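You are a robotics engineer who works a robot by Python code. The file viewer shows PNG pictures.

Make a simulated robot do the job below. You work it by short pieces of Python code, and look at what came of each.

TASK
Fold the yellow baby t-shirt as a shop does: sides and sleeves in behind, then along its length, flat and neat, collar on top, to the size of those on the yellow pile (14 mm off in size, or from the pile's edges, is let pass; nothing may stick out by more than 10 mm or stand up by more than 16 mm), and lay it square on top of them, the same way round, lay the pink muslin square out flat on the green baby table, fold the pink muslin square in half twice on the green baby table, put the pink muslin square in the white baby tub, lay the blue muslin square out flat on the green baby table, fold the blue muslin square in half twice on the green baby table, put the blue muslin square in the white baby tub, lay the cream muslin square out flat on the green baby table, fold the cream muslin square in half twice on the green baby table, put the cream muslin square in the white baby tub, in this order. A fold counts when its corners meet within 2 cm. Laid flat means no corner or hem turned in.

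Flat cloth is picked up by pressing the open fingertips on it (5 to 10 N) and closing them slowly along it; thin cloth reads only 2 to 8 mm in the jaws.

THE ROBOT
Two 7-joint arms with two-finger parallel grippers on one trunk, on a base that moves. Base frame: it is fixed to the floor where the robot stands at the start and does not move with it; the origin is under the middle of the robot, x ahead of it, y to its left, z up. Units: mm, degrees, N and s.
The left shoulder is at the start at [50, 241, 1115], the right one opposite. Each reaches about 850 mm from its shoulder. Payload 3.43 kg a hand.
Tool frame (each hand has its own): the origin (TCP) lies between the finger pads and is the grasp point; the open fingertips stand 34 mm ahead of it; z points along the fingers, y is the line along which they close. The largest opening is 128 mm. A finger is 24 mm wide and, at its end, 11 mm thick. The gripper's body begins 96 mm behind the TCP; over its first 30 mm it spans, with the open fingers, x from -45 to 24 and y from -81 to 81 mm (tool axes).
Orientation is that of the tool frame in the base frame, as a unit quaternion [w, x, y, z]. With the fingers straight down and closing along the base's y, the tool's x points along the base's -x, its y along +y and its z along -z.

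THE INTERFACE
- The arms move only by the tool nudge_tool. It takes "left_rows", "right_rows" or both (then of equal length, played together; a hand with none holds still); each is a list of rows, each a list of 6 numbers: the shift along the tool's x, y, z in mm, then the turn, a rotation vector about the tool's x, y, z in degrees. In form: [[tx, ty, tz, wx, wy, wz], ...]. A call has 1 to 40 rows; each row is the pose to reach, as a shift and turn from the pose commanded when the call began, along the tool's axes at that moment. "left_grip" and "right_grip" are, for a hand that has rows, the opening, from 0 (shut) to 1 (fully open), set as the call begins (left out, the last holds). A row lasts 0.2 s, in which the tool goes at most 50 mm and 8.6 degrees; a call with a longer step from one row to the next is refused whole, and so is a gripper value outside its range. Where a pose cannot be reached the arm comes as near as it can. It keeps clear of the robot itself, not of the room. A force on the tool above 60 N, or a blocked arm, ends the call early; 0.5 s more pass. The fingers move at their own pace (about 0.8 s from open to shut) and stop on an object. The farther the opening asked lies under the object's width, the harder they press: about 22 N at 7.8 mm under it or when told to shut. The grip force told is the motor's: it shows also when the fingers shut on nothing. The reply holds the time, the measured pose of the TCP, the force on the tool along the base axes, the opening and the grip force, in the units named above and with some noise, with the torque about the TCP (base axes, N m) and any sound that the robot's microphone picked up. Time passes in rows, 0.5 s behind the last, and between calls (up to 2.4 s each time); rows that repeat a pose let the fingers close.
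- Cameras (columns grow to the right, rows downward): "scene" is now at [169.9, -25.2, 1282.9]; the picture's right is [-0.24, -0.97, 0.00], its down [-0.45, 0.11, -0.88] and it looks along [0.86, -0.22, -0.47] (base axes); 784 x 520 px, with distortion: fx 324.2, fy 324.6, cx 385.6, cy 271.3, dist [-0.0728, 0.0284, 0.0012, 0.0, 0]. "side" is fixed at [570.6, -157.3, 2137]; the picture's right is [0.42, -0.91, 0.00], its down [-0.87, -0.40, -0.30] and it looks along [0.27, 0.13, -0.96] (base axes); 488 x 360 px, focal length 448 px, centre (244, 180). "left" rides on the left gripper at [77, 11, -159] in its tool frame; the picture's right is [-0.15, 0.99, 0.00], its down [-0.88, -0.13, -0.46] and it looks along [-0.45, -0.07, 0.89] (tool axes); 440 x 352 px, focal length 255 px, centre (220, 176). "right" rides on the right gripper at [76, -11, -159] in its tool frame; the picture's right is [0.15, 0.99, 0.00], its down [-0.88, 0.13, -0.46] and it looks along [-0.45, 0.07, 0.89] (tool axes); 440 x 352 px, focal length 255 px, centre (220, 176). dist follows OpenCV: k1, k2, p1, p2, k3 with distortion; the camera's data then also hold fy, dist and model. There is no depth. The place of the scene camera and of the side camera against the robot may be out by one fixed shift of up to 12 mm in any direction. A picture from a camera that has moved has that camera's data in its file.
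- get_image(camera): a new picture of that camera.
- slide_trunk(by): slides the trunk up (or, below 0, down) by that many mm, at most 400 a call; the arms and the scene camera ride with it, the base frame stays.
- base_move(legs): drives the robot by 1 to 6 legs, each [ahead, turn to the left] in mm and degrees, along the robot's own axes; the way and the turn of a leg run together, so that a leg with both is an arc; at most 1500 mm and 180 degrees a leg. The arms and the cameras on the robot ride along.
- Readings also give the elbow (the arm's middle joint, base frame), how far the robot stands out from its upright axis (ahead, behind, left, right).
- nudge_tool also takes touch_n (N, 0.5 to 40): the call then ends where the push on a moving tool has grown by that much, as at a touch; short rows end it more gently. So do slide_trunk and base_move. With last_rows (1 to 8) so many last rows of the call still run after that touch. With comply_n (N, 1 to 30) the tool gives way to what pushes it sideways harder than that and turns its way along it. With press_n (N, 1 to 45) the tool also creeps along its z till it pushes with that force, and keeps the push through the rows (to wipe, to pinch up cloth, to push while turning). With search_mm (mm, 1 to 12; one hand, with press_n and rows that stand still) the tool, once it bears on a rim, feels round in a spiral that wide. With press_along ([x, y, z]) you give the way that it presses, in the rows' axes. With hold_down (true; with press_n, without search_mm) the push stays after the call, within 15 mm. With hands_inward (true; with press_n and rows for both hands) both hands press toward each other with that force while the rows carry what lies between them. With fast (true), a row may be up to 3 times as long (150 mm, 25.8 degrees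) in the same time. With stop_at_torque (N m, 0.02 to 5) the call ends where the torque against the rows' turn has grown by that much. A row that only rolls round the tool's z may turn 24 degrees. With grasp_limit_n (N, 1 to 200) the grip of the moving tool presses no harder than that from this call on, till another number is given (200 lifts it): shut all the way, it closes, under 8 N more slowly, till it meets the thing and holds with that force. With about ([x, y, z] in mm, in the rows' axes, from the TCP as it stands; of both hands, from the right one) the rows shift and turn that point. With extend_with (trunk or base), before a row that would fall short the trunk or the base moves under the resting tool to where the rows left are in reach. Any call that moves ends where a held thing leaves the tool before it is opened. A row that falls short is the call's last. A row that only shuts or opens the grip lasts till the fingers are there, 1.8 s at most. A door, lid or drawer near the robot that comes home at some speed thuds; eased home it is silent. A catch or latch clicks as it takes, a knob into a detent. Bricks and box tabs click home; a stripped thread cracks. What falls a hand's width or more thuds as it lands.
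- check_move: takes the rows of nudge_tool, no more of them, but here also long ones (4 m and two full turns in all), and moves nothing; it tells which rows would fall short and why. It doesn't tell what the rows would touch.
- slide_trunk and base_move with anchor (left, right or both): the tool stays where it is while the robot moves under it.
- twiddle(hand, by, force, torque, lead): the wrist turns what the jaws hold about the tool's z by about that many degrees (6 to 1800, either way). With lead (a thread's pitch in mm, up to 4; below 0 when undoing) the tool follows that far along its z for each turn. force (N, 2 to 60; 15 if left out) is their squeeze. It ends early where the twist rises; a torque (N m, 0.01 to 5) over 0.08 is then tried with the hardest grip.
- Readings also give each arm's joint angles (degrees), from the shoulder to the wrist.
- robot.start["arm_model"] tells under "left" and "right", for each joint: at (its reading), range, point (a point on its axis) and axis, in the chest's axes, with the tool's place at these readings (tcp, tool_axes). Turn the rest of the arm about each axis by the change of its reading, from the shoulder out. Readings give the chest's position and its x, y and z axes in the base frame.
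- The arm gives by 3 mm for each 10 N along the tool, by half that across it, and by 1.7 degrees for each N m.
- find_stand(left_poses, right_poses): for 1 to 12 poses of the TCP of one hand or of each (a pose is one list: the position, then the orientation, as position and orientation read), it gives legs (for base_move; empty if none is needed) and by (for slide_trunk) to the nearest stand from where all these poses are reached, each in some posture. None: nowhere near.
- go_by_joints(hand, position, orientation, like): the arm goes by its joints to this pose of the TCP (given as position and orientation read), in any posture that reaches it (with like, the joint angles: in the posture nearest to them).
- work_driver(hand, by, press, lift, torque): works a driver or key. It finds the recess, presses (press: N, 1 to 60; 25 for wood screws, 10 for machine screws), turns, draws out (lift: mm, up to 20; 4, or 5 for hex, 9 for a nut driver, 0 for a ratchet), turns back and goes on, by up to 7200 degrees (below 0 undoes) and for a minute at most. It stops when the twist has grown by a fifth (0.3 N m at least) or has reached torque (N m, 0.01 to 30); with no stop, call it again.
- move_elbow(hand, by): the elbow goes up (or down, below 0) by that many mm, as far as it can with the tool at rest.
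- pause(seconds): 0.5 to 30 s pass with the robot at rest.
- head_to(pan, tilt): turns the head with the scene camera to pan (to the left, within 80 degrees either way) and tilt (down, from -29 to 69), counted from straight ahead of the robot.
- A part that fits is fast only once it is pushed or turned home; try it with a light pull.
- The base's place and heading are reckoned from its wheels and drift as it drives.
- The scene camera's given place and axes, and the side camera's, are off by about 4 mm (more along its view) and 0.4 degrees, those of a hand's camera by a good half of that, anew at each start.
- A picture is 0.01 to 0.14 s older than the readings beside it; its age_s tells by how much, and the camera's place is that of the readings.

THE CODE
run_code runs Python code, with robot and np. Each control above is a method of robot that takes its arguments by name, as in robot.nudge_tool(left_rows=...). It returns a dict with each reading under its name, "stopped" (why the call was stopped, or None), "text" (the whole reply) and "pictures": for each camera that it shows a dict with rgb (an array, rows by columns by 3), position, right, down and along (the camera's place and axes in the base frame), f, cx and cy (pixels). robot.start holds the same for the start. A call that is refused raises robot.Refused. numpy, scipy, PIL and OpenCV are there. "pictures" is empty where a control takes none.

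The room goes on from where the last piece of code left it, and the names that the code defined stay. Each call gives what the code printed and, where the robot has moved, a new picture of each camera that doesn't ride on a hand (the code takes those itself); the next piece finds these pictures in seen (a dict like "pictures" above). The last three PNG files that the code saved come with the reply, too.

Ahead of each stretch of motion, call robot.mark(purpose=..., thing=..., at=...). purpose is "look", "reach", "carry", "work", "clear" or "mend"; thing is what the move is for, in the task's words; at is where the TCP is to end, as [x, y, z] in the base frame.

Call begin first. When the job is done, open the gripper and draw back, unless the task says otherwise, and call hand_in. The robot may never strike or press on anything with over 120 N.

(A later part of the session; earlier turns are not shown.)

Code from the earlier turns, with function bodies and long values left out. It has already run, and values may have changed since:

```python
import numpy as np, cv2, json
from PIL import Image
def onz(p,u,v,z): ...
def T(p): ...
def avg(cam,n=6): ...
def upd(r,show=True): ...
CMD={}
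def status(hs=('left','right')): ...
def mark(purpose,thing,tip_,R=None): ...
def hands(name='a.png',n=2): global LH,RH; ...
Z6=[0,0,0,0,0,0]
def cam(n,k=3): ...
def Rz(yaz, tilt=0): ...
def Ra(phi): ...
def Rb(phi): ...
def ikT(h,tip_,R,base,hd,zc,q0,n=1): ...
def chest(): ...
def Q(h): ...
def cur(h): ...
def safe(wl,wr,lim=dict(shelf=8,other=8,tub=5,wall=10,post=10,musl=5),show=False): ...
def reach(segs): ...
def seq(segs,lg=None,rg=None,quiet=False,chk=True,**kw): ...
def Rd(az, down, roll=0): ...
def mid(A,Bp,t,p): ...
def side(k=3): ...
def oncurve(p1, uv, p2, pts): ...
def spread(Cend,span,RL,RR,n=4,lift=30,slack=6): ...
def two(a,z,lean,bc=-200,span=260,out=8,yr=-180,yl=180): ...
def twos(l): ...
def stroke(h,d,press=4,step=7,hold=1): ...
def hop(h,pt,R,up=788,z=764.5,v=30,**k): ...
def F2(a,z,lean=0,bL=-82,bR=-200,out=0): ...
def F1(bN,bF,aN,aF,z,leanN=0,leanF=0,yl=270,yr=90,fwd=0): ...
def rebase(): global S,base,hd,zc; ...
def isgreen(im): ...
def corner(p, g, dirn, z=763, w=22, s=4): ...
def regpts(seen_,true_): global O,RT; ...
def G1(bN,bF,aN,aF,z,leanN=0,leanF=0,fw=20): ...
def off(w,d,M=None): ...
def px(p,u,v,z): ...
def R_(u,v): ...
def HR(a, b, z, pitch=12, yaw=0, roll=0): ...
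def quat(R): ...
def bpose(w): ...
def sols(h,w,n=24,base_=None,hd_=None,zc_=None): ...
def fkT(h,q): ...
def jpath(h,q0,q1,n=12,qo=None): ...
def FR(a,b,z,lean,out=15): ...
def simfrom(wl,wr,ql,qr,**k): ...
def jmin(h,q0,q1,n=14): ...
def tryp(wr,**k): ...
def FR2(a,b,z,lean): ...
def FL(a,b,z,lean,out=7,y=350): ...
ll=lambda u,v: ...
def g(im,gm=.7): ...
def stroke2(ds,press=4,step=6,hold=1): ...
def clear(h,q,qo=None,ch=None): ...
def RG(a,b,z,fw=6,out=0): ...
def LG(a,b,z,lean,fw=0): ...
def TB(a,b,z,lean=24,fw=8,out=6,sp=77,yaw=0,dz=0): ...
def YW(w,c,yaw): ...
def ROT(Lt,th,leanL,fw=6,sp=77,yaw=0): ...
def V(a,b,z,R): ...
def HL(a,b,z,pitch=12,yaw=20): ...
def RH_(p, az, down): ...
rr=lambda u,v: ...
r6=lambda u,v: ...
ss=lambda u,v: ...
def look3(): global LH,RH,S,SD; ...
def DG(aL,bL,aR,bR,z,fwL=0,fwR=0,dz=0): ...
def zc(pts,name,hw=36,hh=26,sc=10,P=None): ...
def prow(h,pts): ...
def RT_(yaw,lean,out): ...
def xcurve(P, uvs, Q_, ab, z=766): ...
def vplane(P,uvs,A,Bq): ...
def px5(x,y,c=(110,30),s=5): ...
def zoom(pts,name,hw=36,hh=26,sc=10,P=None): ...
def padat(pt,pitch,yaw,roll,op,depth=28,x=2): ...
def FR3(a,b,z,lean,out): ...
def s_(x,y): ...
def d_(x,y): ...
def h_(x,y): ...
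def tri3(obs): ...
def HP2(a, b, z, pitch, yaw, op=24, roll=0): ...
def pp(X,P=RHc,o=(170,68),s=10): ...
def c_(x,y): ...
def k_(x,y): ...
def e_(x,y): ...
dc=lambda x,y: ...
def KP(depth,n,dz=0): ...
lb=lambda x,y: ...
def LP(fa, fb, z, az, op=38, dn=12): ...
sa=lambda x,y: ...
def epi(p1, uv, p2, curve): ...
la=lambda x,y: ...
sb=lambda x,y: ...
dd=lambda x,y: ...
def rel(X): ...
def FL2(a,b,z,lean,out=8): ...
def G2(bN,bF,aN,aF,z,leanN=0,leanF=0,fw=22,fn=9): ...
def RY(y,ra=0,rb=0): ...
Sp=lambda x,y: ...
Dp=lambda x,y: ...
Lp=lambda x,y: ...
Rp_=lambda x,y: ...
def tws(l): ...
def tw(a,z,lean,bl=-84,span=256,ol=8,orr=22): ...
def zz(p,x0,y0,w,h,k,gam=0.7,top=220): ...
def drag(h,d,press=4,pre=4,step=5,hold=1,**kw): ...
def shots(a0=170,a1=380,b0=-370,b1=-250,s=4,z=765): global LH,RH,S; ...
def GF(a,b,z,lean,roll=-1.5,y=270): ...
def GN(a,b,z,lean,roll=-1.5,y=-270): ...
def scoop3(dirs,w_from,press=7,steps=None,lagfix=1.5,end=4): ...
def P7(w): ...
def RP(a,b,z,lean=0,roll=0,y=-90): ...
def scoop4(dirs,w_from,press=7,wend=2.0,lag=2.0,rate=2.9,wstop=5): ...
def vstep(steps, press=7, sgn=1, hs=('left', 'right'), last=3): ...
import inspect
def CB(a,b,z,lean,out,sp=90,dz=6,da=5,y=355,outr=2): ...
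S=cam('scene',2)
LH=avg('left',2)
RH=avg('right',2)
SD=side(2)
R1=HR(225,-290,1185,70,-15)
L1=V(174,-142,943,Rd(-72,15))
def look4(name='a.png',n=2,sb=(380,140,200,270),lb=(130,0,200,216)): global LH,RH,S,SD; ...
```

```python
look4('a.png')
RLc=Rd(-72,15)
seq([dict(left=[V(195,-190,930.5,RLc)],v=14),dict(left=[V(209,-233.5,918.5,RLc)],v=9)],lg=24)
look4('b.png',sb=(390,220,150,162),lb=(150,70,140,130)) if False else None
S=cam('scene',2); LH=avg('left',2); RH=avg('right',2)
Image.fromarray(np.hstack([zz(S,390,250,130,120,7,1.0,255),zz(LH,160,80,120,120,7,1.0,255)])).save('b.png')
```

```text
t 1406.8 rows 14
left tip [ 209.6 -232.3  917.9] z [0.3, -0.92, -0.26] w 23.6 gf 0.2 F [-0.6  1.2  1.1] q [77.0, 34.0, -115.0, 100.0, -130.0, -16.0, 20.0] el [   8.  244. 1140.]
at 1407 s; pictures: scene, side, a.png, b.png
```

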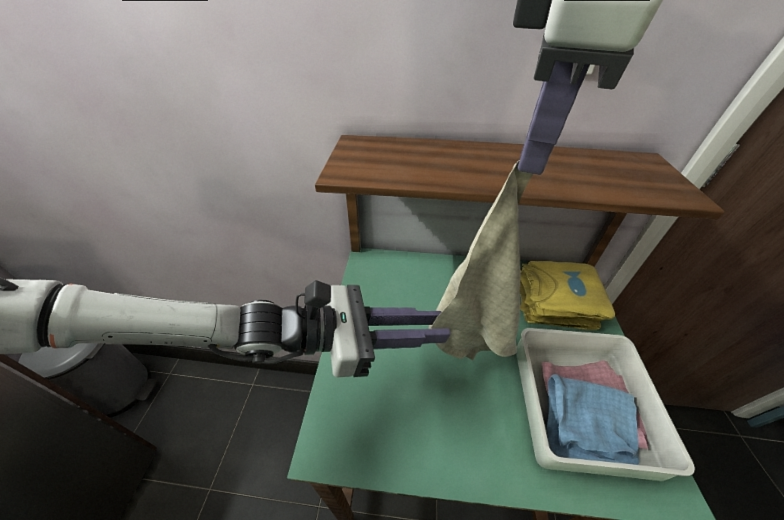

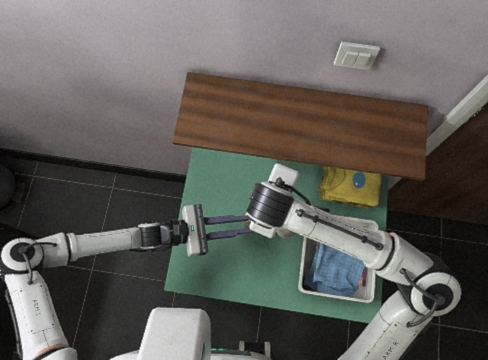

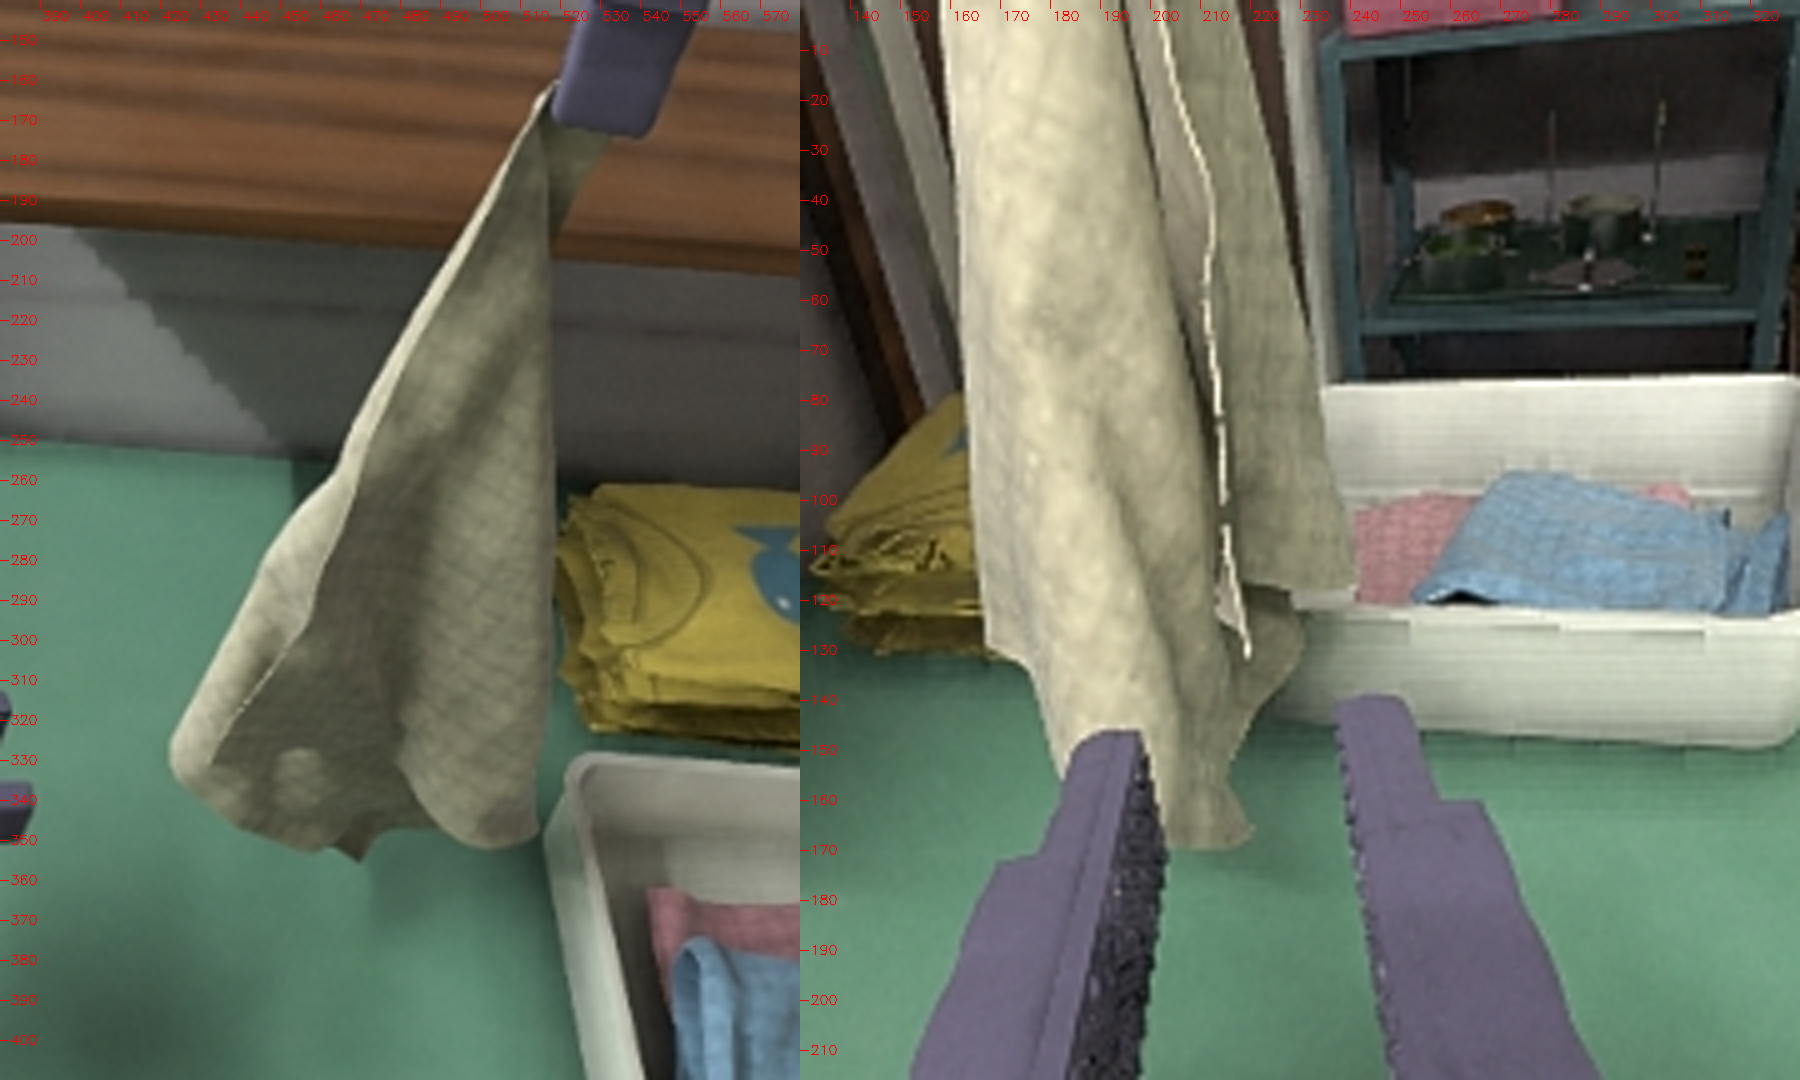

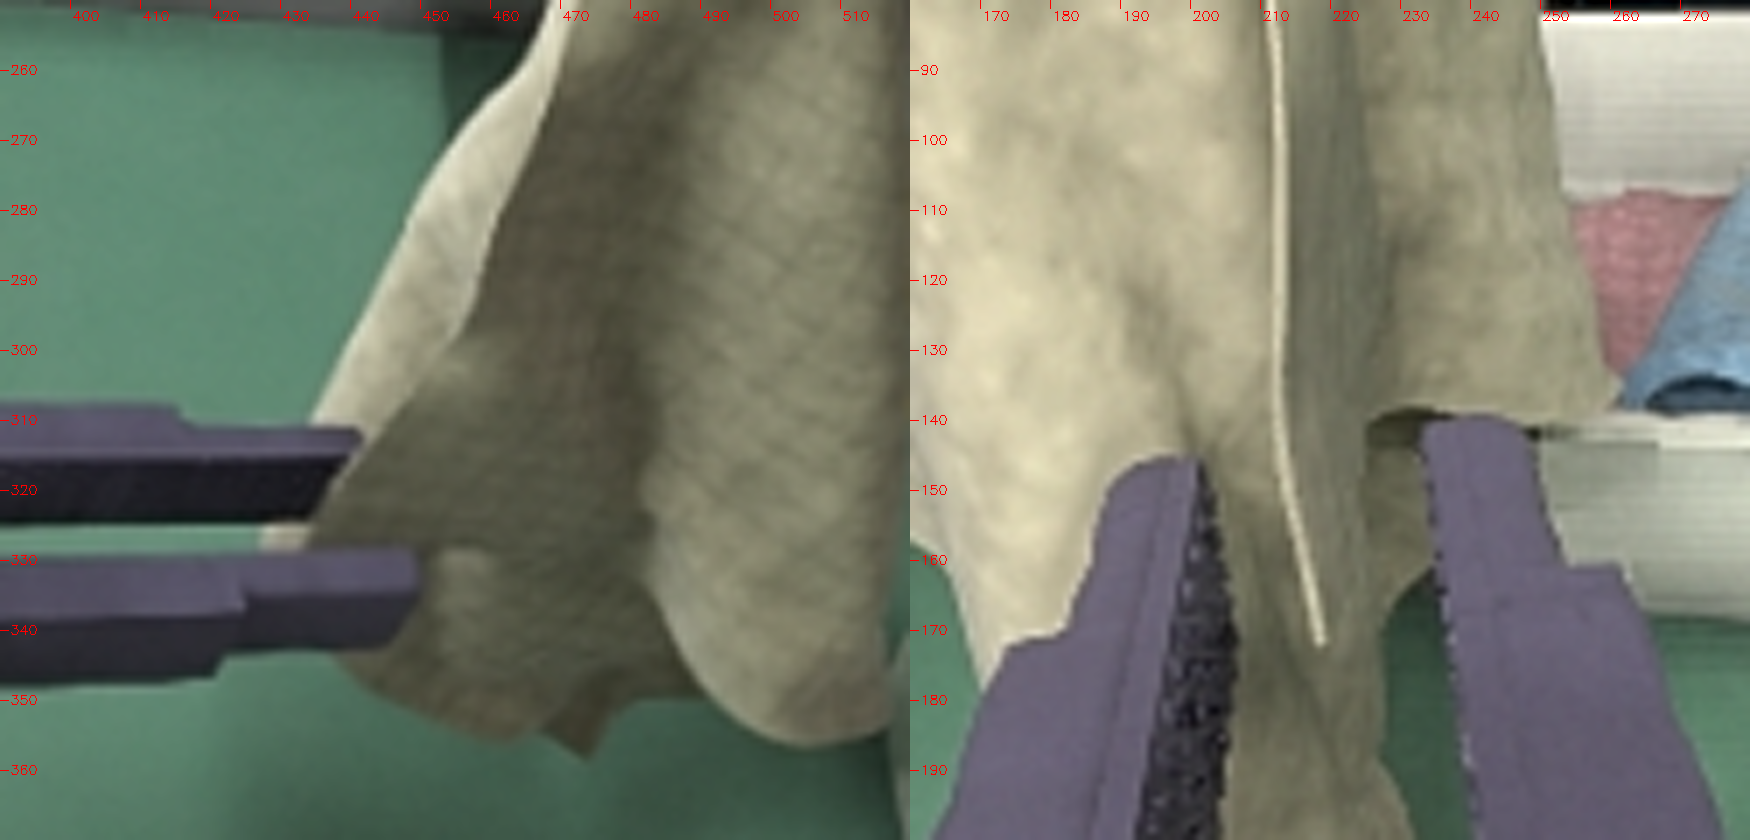

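```python
X,e=tri3([(S,(432.5,330)),(LH,(219,172))]); p,R=cur('left'); print(X,e,(R.T@(X-p)).round(1))
X,e=epi(S,(440,316),LH,[(212,110),(212.5,140),(219,172)]); print(X,e,(R.T@(X-p)).round(1))
X,e=tri3([(S,(448.5,329)),(LH,(234,140.5))]); print('near fingertip',X,e,(R.T@(X-p)).round(1))
```

```text
[ 206.8 -215.6  910.1] [0.7, 0.7] [-11.9  -2.5 -14.1]
[ 209.8 -223.3  943.1] 0.1 [ 22.1  -2.7 -14.7]
near fingertip [ 199.4 -238.4  925.1] [0.3, 0.3] [ 7.5 11.7  0.8]
at 1407 s; pictures: none, as the robot has not moved
```

```python
p,R=cur('left'); tgt=p+R@np.array([-1.5,1.5,6.5])
seq([dict(left=[(tgt,RLc)],v=6)],quiet=True)
upd(robot.nudge_tool(left_rows=[Z6]*2,left_grip=0.,grasp_limit_n=200)); status(['left'])
S=cam('scene',2); LH=avg('left',2); RH=avg('right',2)
Image.fromarray(np.hstack([zz(S,390,250,130,120,7,1.0,255),zz(LH,160,80,120,120,7,1.0,255)])).save('b.png')
```

```text
left tip [ 209.7 -239.1  915.5] z [0.3, -0.92, -0.26] w 1.8 gf 21.7 F [ 0.2 -0.1  1.4] q [76.0, 34.0, -114.0, 99.0, -129.0, -15.0, 18.0] el [   9.  241. 1134.]
at 1411 s; pictures: scene, side, b.png
```

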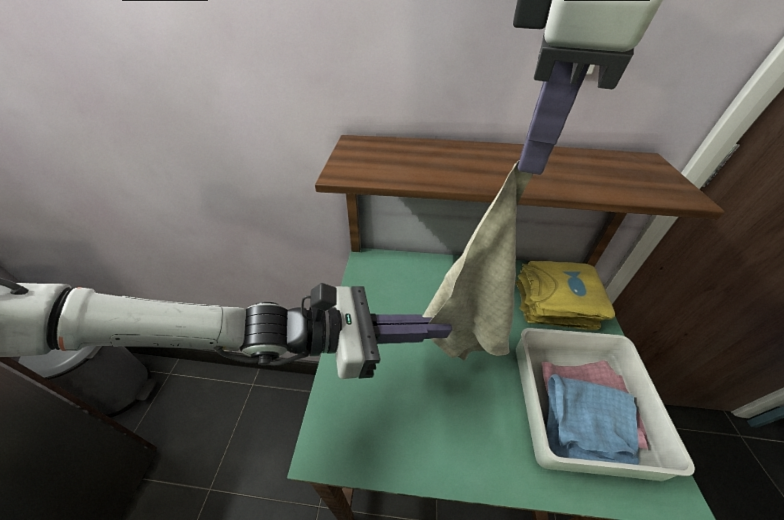

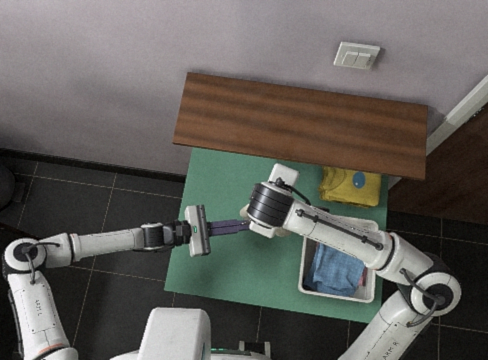

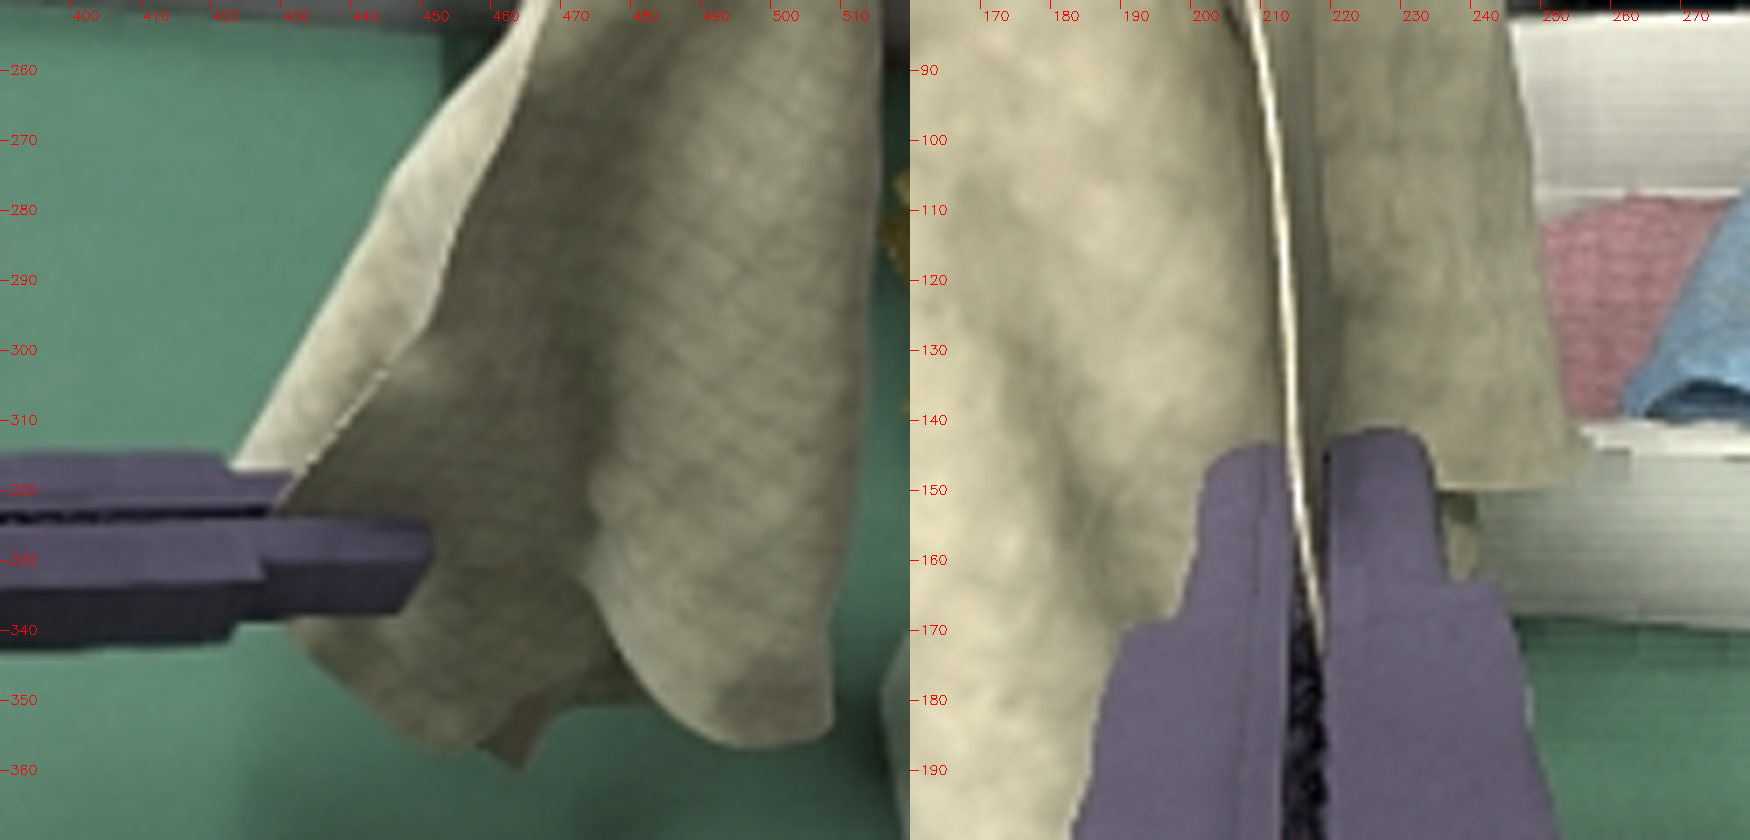

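```python
wl,wr=spread((85,-212,1085),266,Rb(-14)@Ra(-10)@Rz(180,0),Rb(-14)@Ra(28)@Rz(-180,0),slack=8)
wl=[(p+[0,0,-14*(i+1)/4],R) for i,(p,R) in enumerate(wl)]
try: safe(wl,wr,show=True)
except Exception as e: print(e)
print(reach([dict(left=wl,right=wr,v=22)]))
for (pl,Rl),(pr,Rr) in zip([cur('left')]+wl,[cur('right')]+wr): print(np.linalg.norm(pl+Rl@[12,0,-28]-(pr+Rr@[-10,0,-2])).round(1),end=' ')
```

```text
0 0.0 e 0.0 0.0 [  79   32 -118   99 -121  -17   12] [ 132   32 -100  100  107  -96   -3] [136, 153, 168, 141, 304, 299, 238, 219]
0 1.0 e 0.0 0.0 [ 114   29 -142  111 -134  -18   45] [131  43 -94 103 115 -98 -10] [125, 187, 245, 189, 321, 307, 312, 225]
1 1.0 e 26.9 0.0 [ 132   26 -147  114 -164  -25   84] [126  54 -89 107 122 -98 -15] [143, 215, 293, 235, 338, 324, 362, 227]
2 0.33 e 48.9 0.0 [ 135   24 -147  114 -164  -28   88] [123  57 -87 109 123 -97 -16] [152, 224, 297, 249, 343, 333, 368, 206]
2 0.67 e 68.6 0.0 [ 140   19 -147  115 -164  -31   93] [119  60 -85 111 125 -96 -18] [165, 233, 301, 264, 348, 347, 375, 185]
2 1.0 e 83.7 0.0 [ 151   10 -147  117 -164  -34  102] [115  64 -83 113 126 -95 -20] [199, 228, 305, 280, 351, 379, 369, 171]
3 0.33 e 88.2 0.0 [ 162    0 -147  119 -164  -39  108] [109  67 -81 115 127 -94 -22] [221, 220, 290, 286, 355, 411, 360, 160]
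3 0.67 e 89.4 0.0 [ 168   -6 -147  118 -164  -45  110] [103  69 -78 117 128 -92 -24] [209, 216, 270, 293, 359, 428, 352, 152]
3 1.0 e 89.7 0.0 [ 170  -10 -147  116 -164  -52  110] [ 96  72 -75 119 128 -90 -27] [200, 214, 250, 297, 362, 435, 345, 149]
{'shelf': 124.0, 'musl': 153.0, 'tub': 168.0, 'table': 141.0, 'wall': 304.0, 'post': 299.0, 'pile': 238.0, 'other': 149.0}
(15, 'left hand would fall short: row 7, 8, 9, 10, 11, 12, 13, 14, 15 (row 7: joint 3, 5 at its end (1 is at the shoulder); short by 6.0 mm and 1.0 degrees; another posture of the arm reaches the last pose; with extend_with the robot looks for a place from which the rows are in reach)')
260.7 255.1 251.8 251.2 251.4
at 1411 s; pictures: scene, side
```

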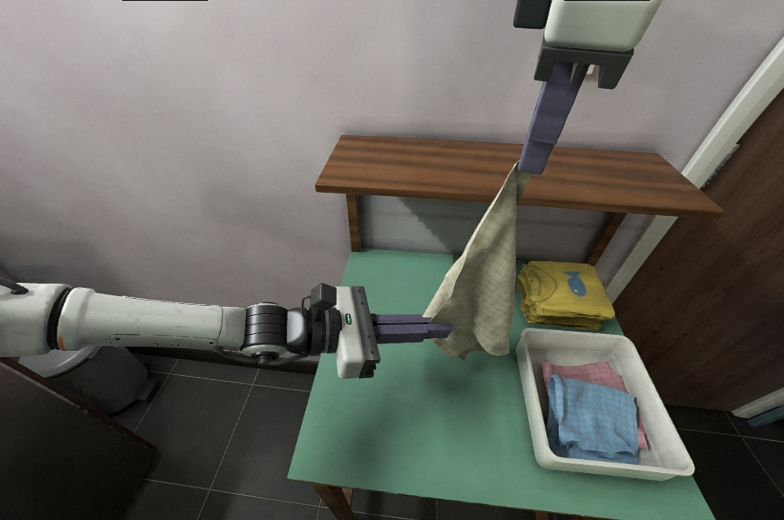

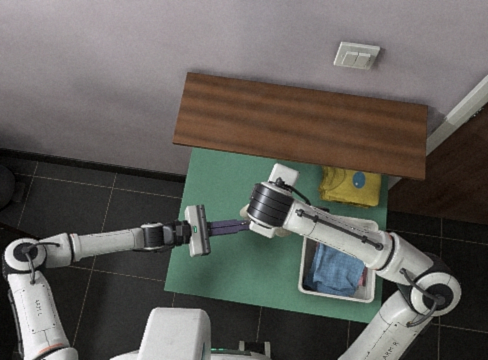

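```python
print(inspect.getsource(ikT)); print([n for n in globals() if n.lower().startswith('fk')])
c_,A_=chest(); b_=(c_[0],c_[1]); h_=np.degrees(np.arctan2(A_[1,0],A_[0,0]))
q0=np.array(Q('left'),float); print(q0)
for tg in [V(195,-200,975,Rd(-75,50)),V(190,-195,970,Rd(-78,45)),V(185,-190,985,Rd(-80,55))]:
    for gq in ([76,34,-105,99,-115,30,5],[60,25,-90,100,-100,35,-10]):
        o=ikT('left',tg[0],tg[1],b_,h_,c_[2],np.array(gq,float)); print(tg[0],round(o[0],1),o[2].round())
```

```text
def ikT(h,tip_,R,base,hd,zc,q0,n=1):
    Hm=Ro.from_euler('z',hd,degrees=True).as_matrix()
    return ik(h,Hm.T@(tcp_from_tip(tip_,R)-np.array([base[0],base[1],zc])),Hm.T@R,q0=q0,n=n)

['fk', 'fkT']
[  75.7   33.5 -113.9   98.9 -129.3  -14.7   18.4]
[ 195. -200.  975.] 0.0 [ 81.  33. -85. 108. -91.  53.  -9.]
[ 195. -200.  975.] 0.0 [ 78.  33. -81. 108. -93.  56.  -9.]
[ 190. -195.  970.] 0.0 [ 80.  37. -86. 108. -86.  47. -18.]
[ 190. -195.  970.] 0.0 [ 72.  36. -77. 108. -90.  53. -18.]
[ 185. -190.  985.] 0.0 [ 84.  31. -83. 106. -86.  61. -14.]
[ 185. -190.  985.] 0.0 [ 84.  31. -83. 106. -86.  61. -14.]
at 1411 s; pictures: none, as the robot has not moved
```

```python
tg=V(190,-198,975,Rd(-78,48)); q1=ikT('left',tg[0],tg[1],b_,h_,c_[2],np.array([80,34,-100,105,-105,35,0.]))[2]; print(q1.round())
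pr,Rr=cur('right')
for t in np.linspace(0,1,9):
    q=q0*(1-t)+q1*t; p,R=fkT('left',q)[:2]; tp=p+34*R[:,2]
    print(t,tp.round(),R[:,2].round(2),np.linalg.norm(tp+R@[12,0,-28]-(pr+Rr@[-10,0,-2])).round(),clear('left',q))
```

```text
[ 76.  34. -79. 107. -90.  55. -15.]
0.0 [ 220. -271.  907.] [ 0.3 -0.9 -0.2] 263.0 {'shelf': 136.0, 'musl': 212.0, 'tub': 168.0, 'table': 141.0, 'wall': 318.0, 'post': 299.0, 'pile': 238.0, 'other': 219.0}
0.125 [ 244. -267.  910.] [ 0.3 -0.9 -0.3] 258.0 {'shelf': 117.0, 'musl': 193.0, 'tub': 172.0, 'table': 147.0, 'wall': 303.0, 'post': 286.0, 'pile': 234.0, 'other': 197.0}
0.25 [ 259. -262.  913.] [ 0.4 -0.8 -0.4] 255.0 {'shelf': 101.0, 'musl': 179.0, 'tub': 178.0, 'table': 152.0, 'wall': 289.0, 'post': 277.0, 'pile': 235.0, 'other': 177.0}
0.375 [ 267. -256.  916.] [ 0.4 -0.8 -0.5] 252.0 {'shelf': 90.0, 'musl': 172.0, 'tub': 185.0, 'table': 158.0, 'wall': 282.0, 'post': 271.0, 'pile': 238.0, 'other': 160.0}
0.5 [ 266. -250.  919.] [ 0.4 -0.8 -0.5] 248.0 {'shelf': 84.0, 'musl': 168.0, 'tub': 193.0, 'table': 164.0, 'wall': 282.0, 'post': 269.0, 'pile': 243.0, 'other': 146.0}
0.625 [ 258. -244.  924.] [ 0.3 -0.7 -0.6] 242.0 {'shelf': 83.0, 'musl': 169.0, 'tub': 202.0, 'table': 171.0, 'wall': 288.0, 'post': 271.0, 'pile': 253.0, 'other': 135.0}
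0.75 [ 242. -237.  931.] [ 0.3 -0.7 -0.6] 235.0 {'shelf': 88.0, 'musl': 175.0, 'tub': 212.0, 'table': 181.0, 'wall': 293.0, 'post': 276.0, 'pile': 265.0, 'other': 128.0}
0.875 [ 221. -230.  939.] [ 0.2 -0.7 -0.7] 227.0 {'shelf': 97.0, 'musl': 185.0, 'tub': 224.0, 'table': 192.0, 'wall': 302.0, 'post': 286.0, 'pile': 280.0, 'other': 126.0}
1.0 [ 195. -220.  950.] [ 0.1 -0.7 -0.7] 221.0 {'shelf': 110.0, 'musl': 200.0, 'tub': 239.0, 'table': 205.0, 'wall': 314.0, 'post': 298.0, 'pile': 299.0, 'other': 128.0}
at 1411 s; pictures: none, as the robot has not moved
```

```python
mark('work','cream muslin square',(85,-79,1071),Rb(-14)@Ra(-10)@Rz(180,0))
p7=P7(tg)
r=upd(robot.go_by_joints(hand='left',position=p7[:3],orientation=p7[3:],like=[float(x) for x in q1])); CMD['left']=None
print(r['stopped']); status()
wl,wr=spread((85,-212,1085),268,Rb(-14)@Ra(-10)@Rz(180,0),Rb(-14)@Ra(28)@Rz(-180,0),slack=0,lift=20)
wl=[(p+[0,0,-14*(i+1)/4],R) for i,(p,R) in enumerate(wl)]
try: safe(wl,wr,show=True)
except Exception as e: print(e)
print(reach([dict(left=wl,right=wr,v=22)]))
for (pl,Rl),(pr,Rr) in zip([cur('left')]+wl,[cur('right')]+wr): print(np.linalg.norm(pl+Rl@[12,0,-28]-(pr+Rr@[-10,0,-2])).round(1),end=' ')
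```

```text
None
left tip [ 189.8 -198.4  975.6] z [0.14, -0.66, -0.74] w 1.8 gf 21.8 F [-1.  -0.2  1.1] q [75.0, 34.0, -78.0, 108.0, -90.0, 56.0, -15.0] el [  11.  243. 1144.]
right tip [ 225.6 -290.2 1184. ] z [0.33, -0.09, -0.94] w 1.6 gf 22.3 F [-1.  -1.9 -1.5] q [124.0, 32.0, -89.0, 100.0, 102.0, -104.0, -2.0] el [  61. -546. 1359.]
0 0.0 e 0.0 0.0 [ 76  34 -79 107 -90  55 -15] [ 132   32 -100  100  107  -96   -3] [110, 153, 239, 205, 304, 298, 300, 128]
0 1.0 e 0.0 0.0 [ 87  37 -83 109 -78  64 -18] [130  43 -94 104 115 -97  -9] [132, 183, 286, 232, 319, 314, 351, 160]
1 1.0 e 0.0 0.0 [ 98  37 -88 108 -67  72 -20] [124  53 -89 108 121 -97 -14] [154, 211, 330, 259, 336, 333, 382, 187]
2 1.0 e 0.0 0.0 [107  36 -93 106 -59  80 -23] [114  63 -83 114 125 -94 -20] [177, 223, 303, 282, 349, 353, 363, 208]
3 1.0 e 0.0 0.0 [115  32 -98 103 -51  87 -25] [ 96  72 -75 119 128 -90 -27] [199, 214, 250, 302, 356, 372, 345, 224]
{'shelf': 110.0, 'musl': 153.0, 'tub': 239.0, 'table': 205.0, 'wall': 304.0, 'post': 298.0, 'pile': 300.0, 'other': 128.0}
(12, 'every row is in reach')
207.2 220.4 232.8 244.0 253.4
at 1414 s; pictures: scene, side
```

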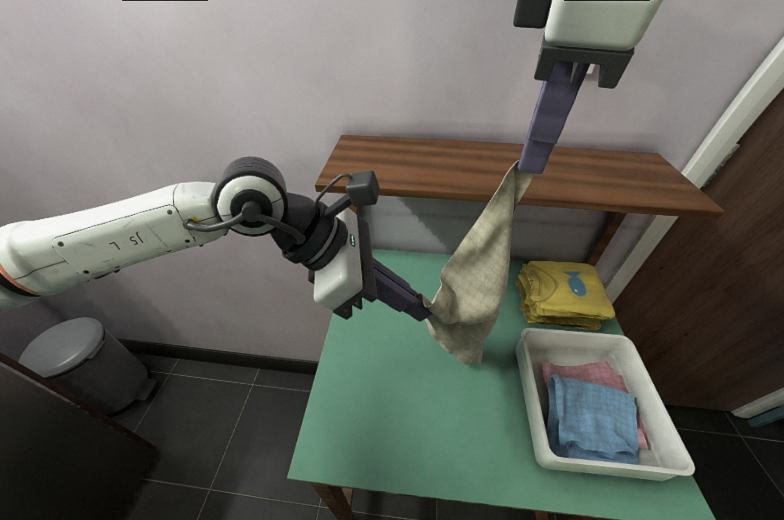

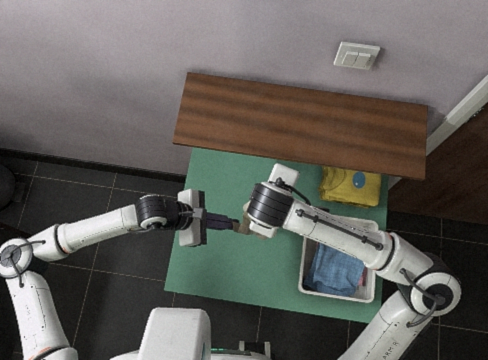

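```python
seq([dict(left=wl,right=wr,v=16,hold=1)])
hands('a.png',1)
```

```text
t 1420.4 rows 17
left tip [  85.5  -78.3 1071. ] z [-0.24, -0.17, -0.96] w 1.8 gf 22.3 F [0.9 0.  1.3] q [97.0, 31.0, -76.0, 103.0, -63.0, 101.0, -16.0] el [  26.  229. 1246.]
right tip [  85.2 -346.3 1085.2] z [-0.21, 0.46, -0.86] w 1.6 gf 21.5 F [-0.4 -0.6 -0.3] q [102.0, 72.0, -81.0, 119.0, 129.0, -89.0, -28.0] el [ -39. -697. 1234.]
at 1421 s; pictures: scene, side, a.png
```

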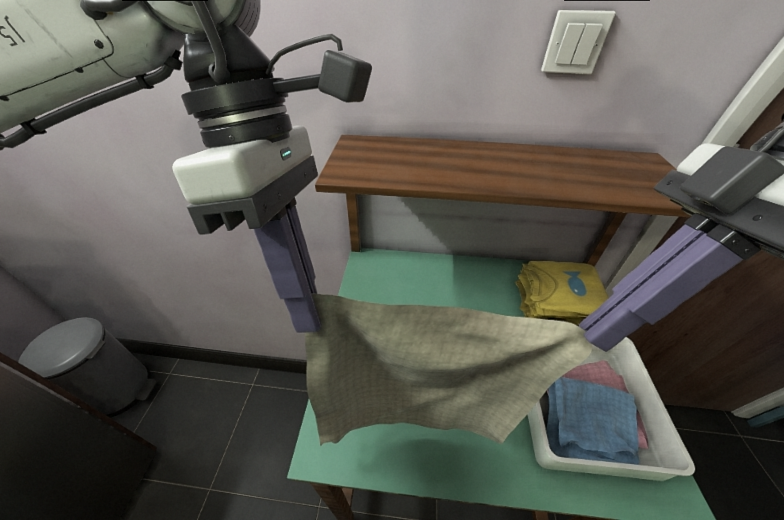

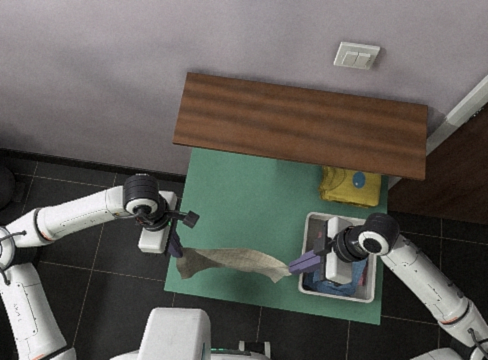

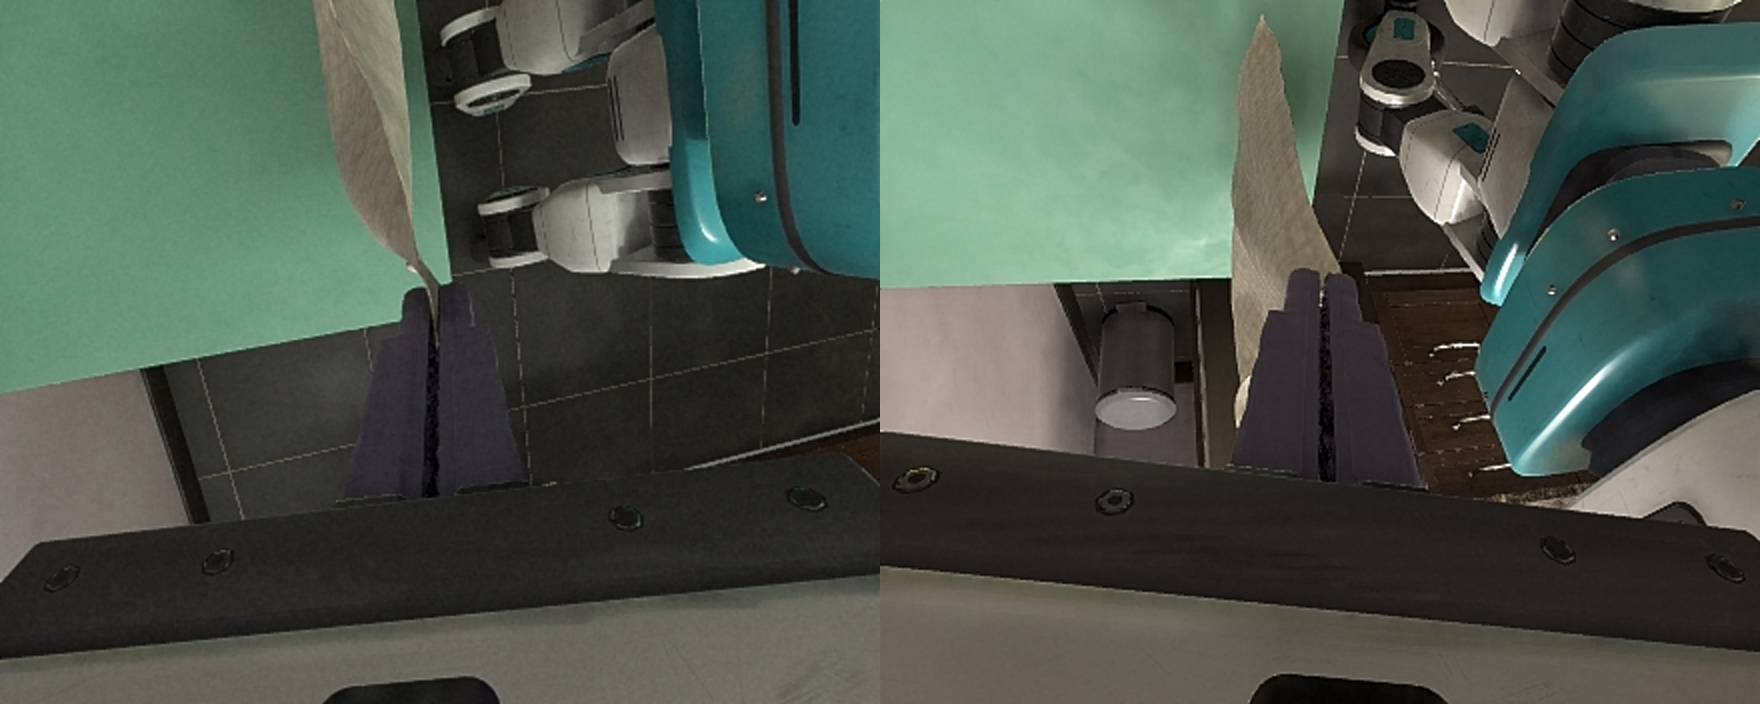

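```python
hands('b.png',2); S=cam('scene',2)
Image.fromarray(zz(S,240,230,400,290,4,1.0,255)).save('c.png')
```

```text
at 1422 s; pictures: b.png, c.png
```

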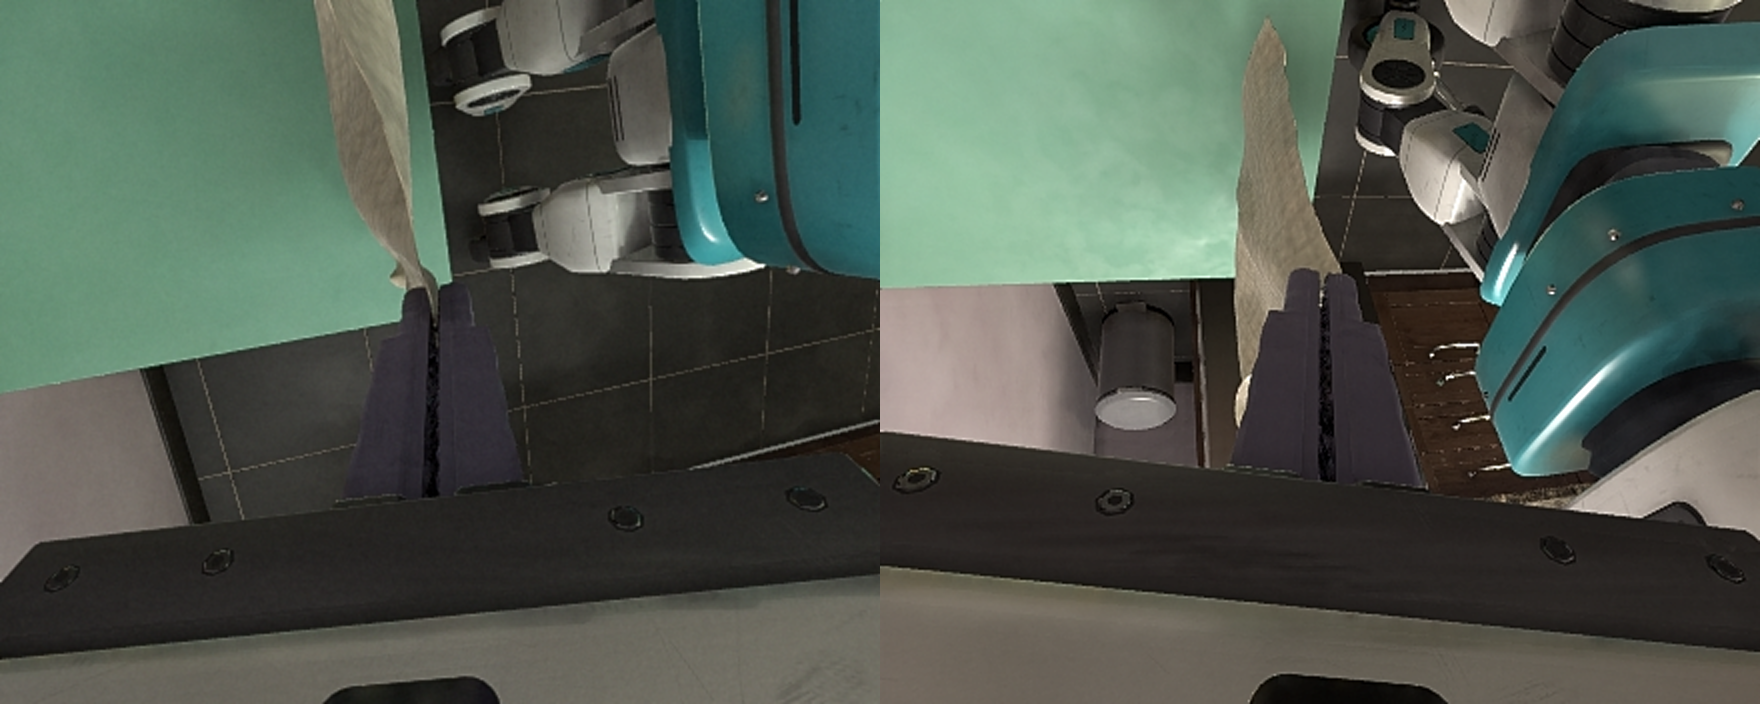

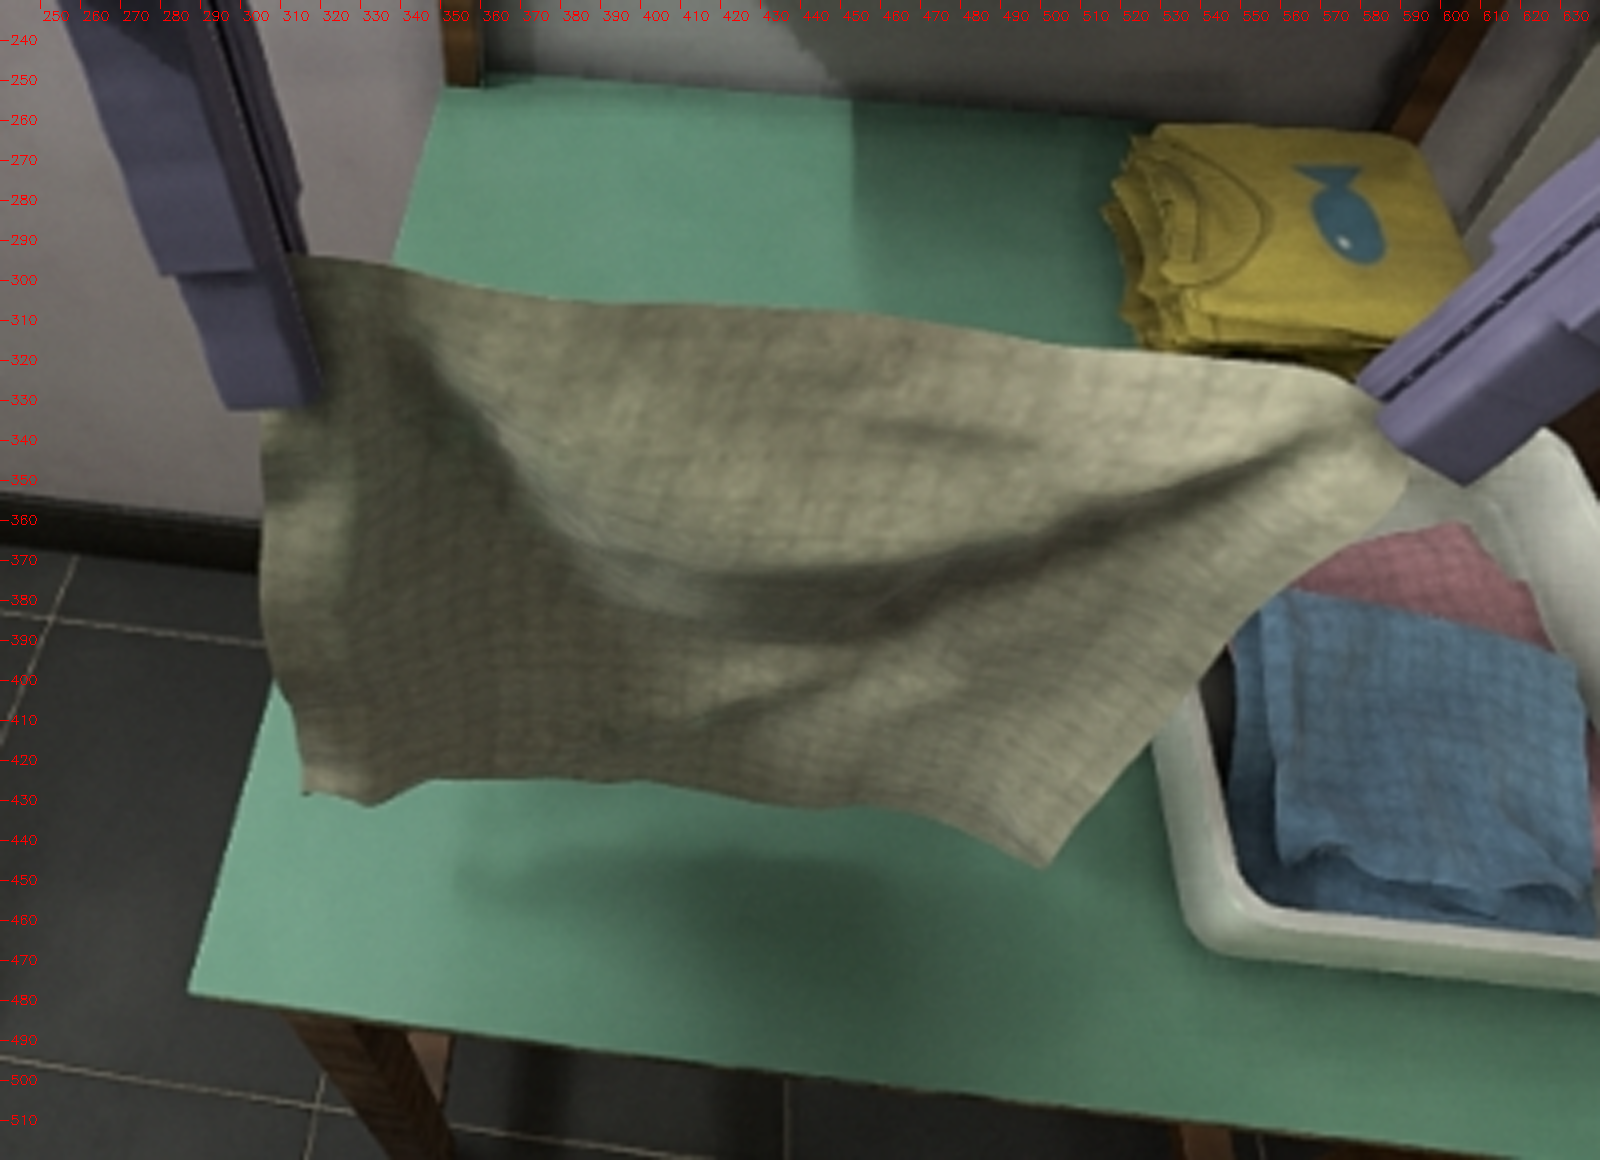

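```python
print('BR',tri3([(S,(501,447)),(RH,(194,9))]),'BL',tri3([(S,(316,429)),(LH,(197,138))]))
print('TL exit',T(onz(S,312,293,1098)).round())
def tw2(a,z,lean,bl,span,ol,orr,dzl=-14):
    return V(a,bl,z+dzl,Rb(lean)@Ra(-ol)@Rz(180,0)),V(a,bl-span,z,Rb(lean)@Ra(orr)@Rz(-180,0))
def tws2(l):
    o=[tw2(*x) for x in l]; return [a for a,b in o],[b for a,b in o]
```

```text
BR (array([  72.9, -333.3,  803.9]), [0.4, 0.4]) BL (array([ 71.7, -48.7, 803.2]), [5.9, 5.9])
TL exit [ 104.  -76. 1098.]
at 1422 s; pictures: none, as the robot has not moved
```

```python
def tw3(a,z,lean,bl,span,ol,orr,dal,dzl):
    return V(a+dal,bl,z+dzl,Rb(lean)@Ra(-ol)@Rz(180,0)),V(a,bl-span,z,Rb(lean)@Ra(orr)@Rz(-180,0))
def tws3(l):
    o=[tw3(*x) for x in l]; return [a for a,b in o],[b for a,b in o]
S1=[(30,1087,-20,-73,270,10,27,0,-14),(-15,1080,-25,-69,271,10,26,0,-14),(-50,1062,-28,-67,272,10,26,0,-14),(-64,1020,-30,-66,272,10,25,0,-14),(-58,980,-30,-66,272,10,25,0,-14)]
S2=[(20,935,-26,-64,272,10,25,-5,-13),(120,865,-18,-61,272,9,24,-10,-9),(210,812,-8,-58,272,8,23,-13,-4),(255,795,-2,-56,272,8,22,-14,-1)]
S3=[(278,790,3,-55,272,8,20,-14,0),(296,783,6,-54,272,8,18,-14,0),(303,771,7,-54,272,7,16,-14,-2)]
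wl,wr=tws3(S1+S2+S3)
try: safe(wl,wr,lim=dict(shelf=6,other=8,tub=5),show=True)
except Exception as e: print(e)
print(reach([dict(left=wl,right=wr,v=22)]))
for (pl,Rl),(pr,Rr) in zip([cur('left')]+wl,[cur('right')]+wr): print(np.linalg.norm(pl+Rl@[12,0,-28]-(pr+Rr@[-10,0,-2])).round(1),end=' ')
```

```text
0 0.0 e 0.0 0.0 [115  31 -99 103 -51  87 -25] [ 96  72 -75 119 128 -90 -27] [198, 214, 250, 302, 355, 371, 345, 222]
0 1.0 e 0.0 0.0 [115  35 -97 111 -46  88 -21] [ 94  74 -72 126 134 -91 -21] [235, 254, 251, 302, 384, 411, 386, 224]
1 1.0 e 0.0 0.0 [113  38 -96 117 -44  87 -17] [ 90  76 -69 132 137 -90 -16] [262, 278, 249, 294, 408, 435, 401, 223]
2 1.0 e 0.0 0.0 [109  40 -95 123 -44  85 -13] [ 82  80 -64 138 137 -88 -15] [276, 299, 241, 277, 430, 453, 404, 224]
3 1.0 e 0.0 0.0 [102  41 -96 126 -51  82 -12] [ 72  81 -65 141 130 -84 -17] [270, 294, 210, 237, 436, 447, 382, 221]
4 1.0 e 0.0 0.0 [ 95  40 -98 125 -58  81 -13] [ 63  80 -66 140 122 -81 -21] [252, 278, 174, 197, 430, 428, 352, 221]
5 1.0 e 0.0 0.0 [  91   37 -100  112  -65   81  -22] [ 65  72 -74 126 114 -80 -29] [186, 209, 106, 149, 373, 364, 271, 221]
6 1.0 e 0.0 0.0 [  84   30 -100   95  -76   80  -33] [ 63  61 -76 108 104 -76 -39] [106, 139, 55, 86, 309, 293, 169, 215]
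7 1.0 e 0.0 0.0 [ 78  24 -97  81 -88  76 -40] [ 59  52 -74  93  94 -72 -48] [55, 91, 51, 42, 254, 241, 96, 211]
8 1.0 e 0.0 0.0 [ 76  22 -95  75 -93  72 -43] [ 58  48 -72  86  88 -69 -52] [36, 74, 48, 28, 227, 216, 79, 210]
9 1.0 e 0.0 0.0 [ 75  22 -94  74 -98  69 -43] [ 58  46 -72  86  82 -67 -51] [35, 73, 49, 23, 216, 206, 83, 206]
10 1.0 e 0.0 0.0 [  73   21  -93   72 -101   67  -44] [ 57  44 -72  84  78 -66 -50] [31, 70, 49, 15, 205, 194, 83, 201]
11 1.0 e 0.0 0.0 [  72   20  -94   70 -103   65  -44] [ 57  42 -72  82  74 -66 -49] [31, 71, 49, 3, 200, 190, 76, 193]
{'shelf': 31.0, 'musl': 70.0, 'tub': 48.0, 'table': 3.0, 'wall': 200.0, 'post': 190.0, 'pile': 76.0, 'other': 193.0}
(31, 'every row is in reach')
253.2 255.3 256.2 257.3 257.2 257.2 257.0 256.6 256.5 256.8 256.9 256.8 256.0
at 1422 s; pictures: scene, side
```

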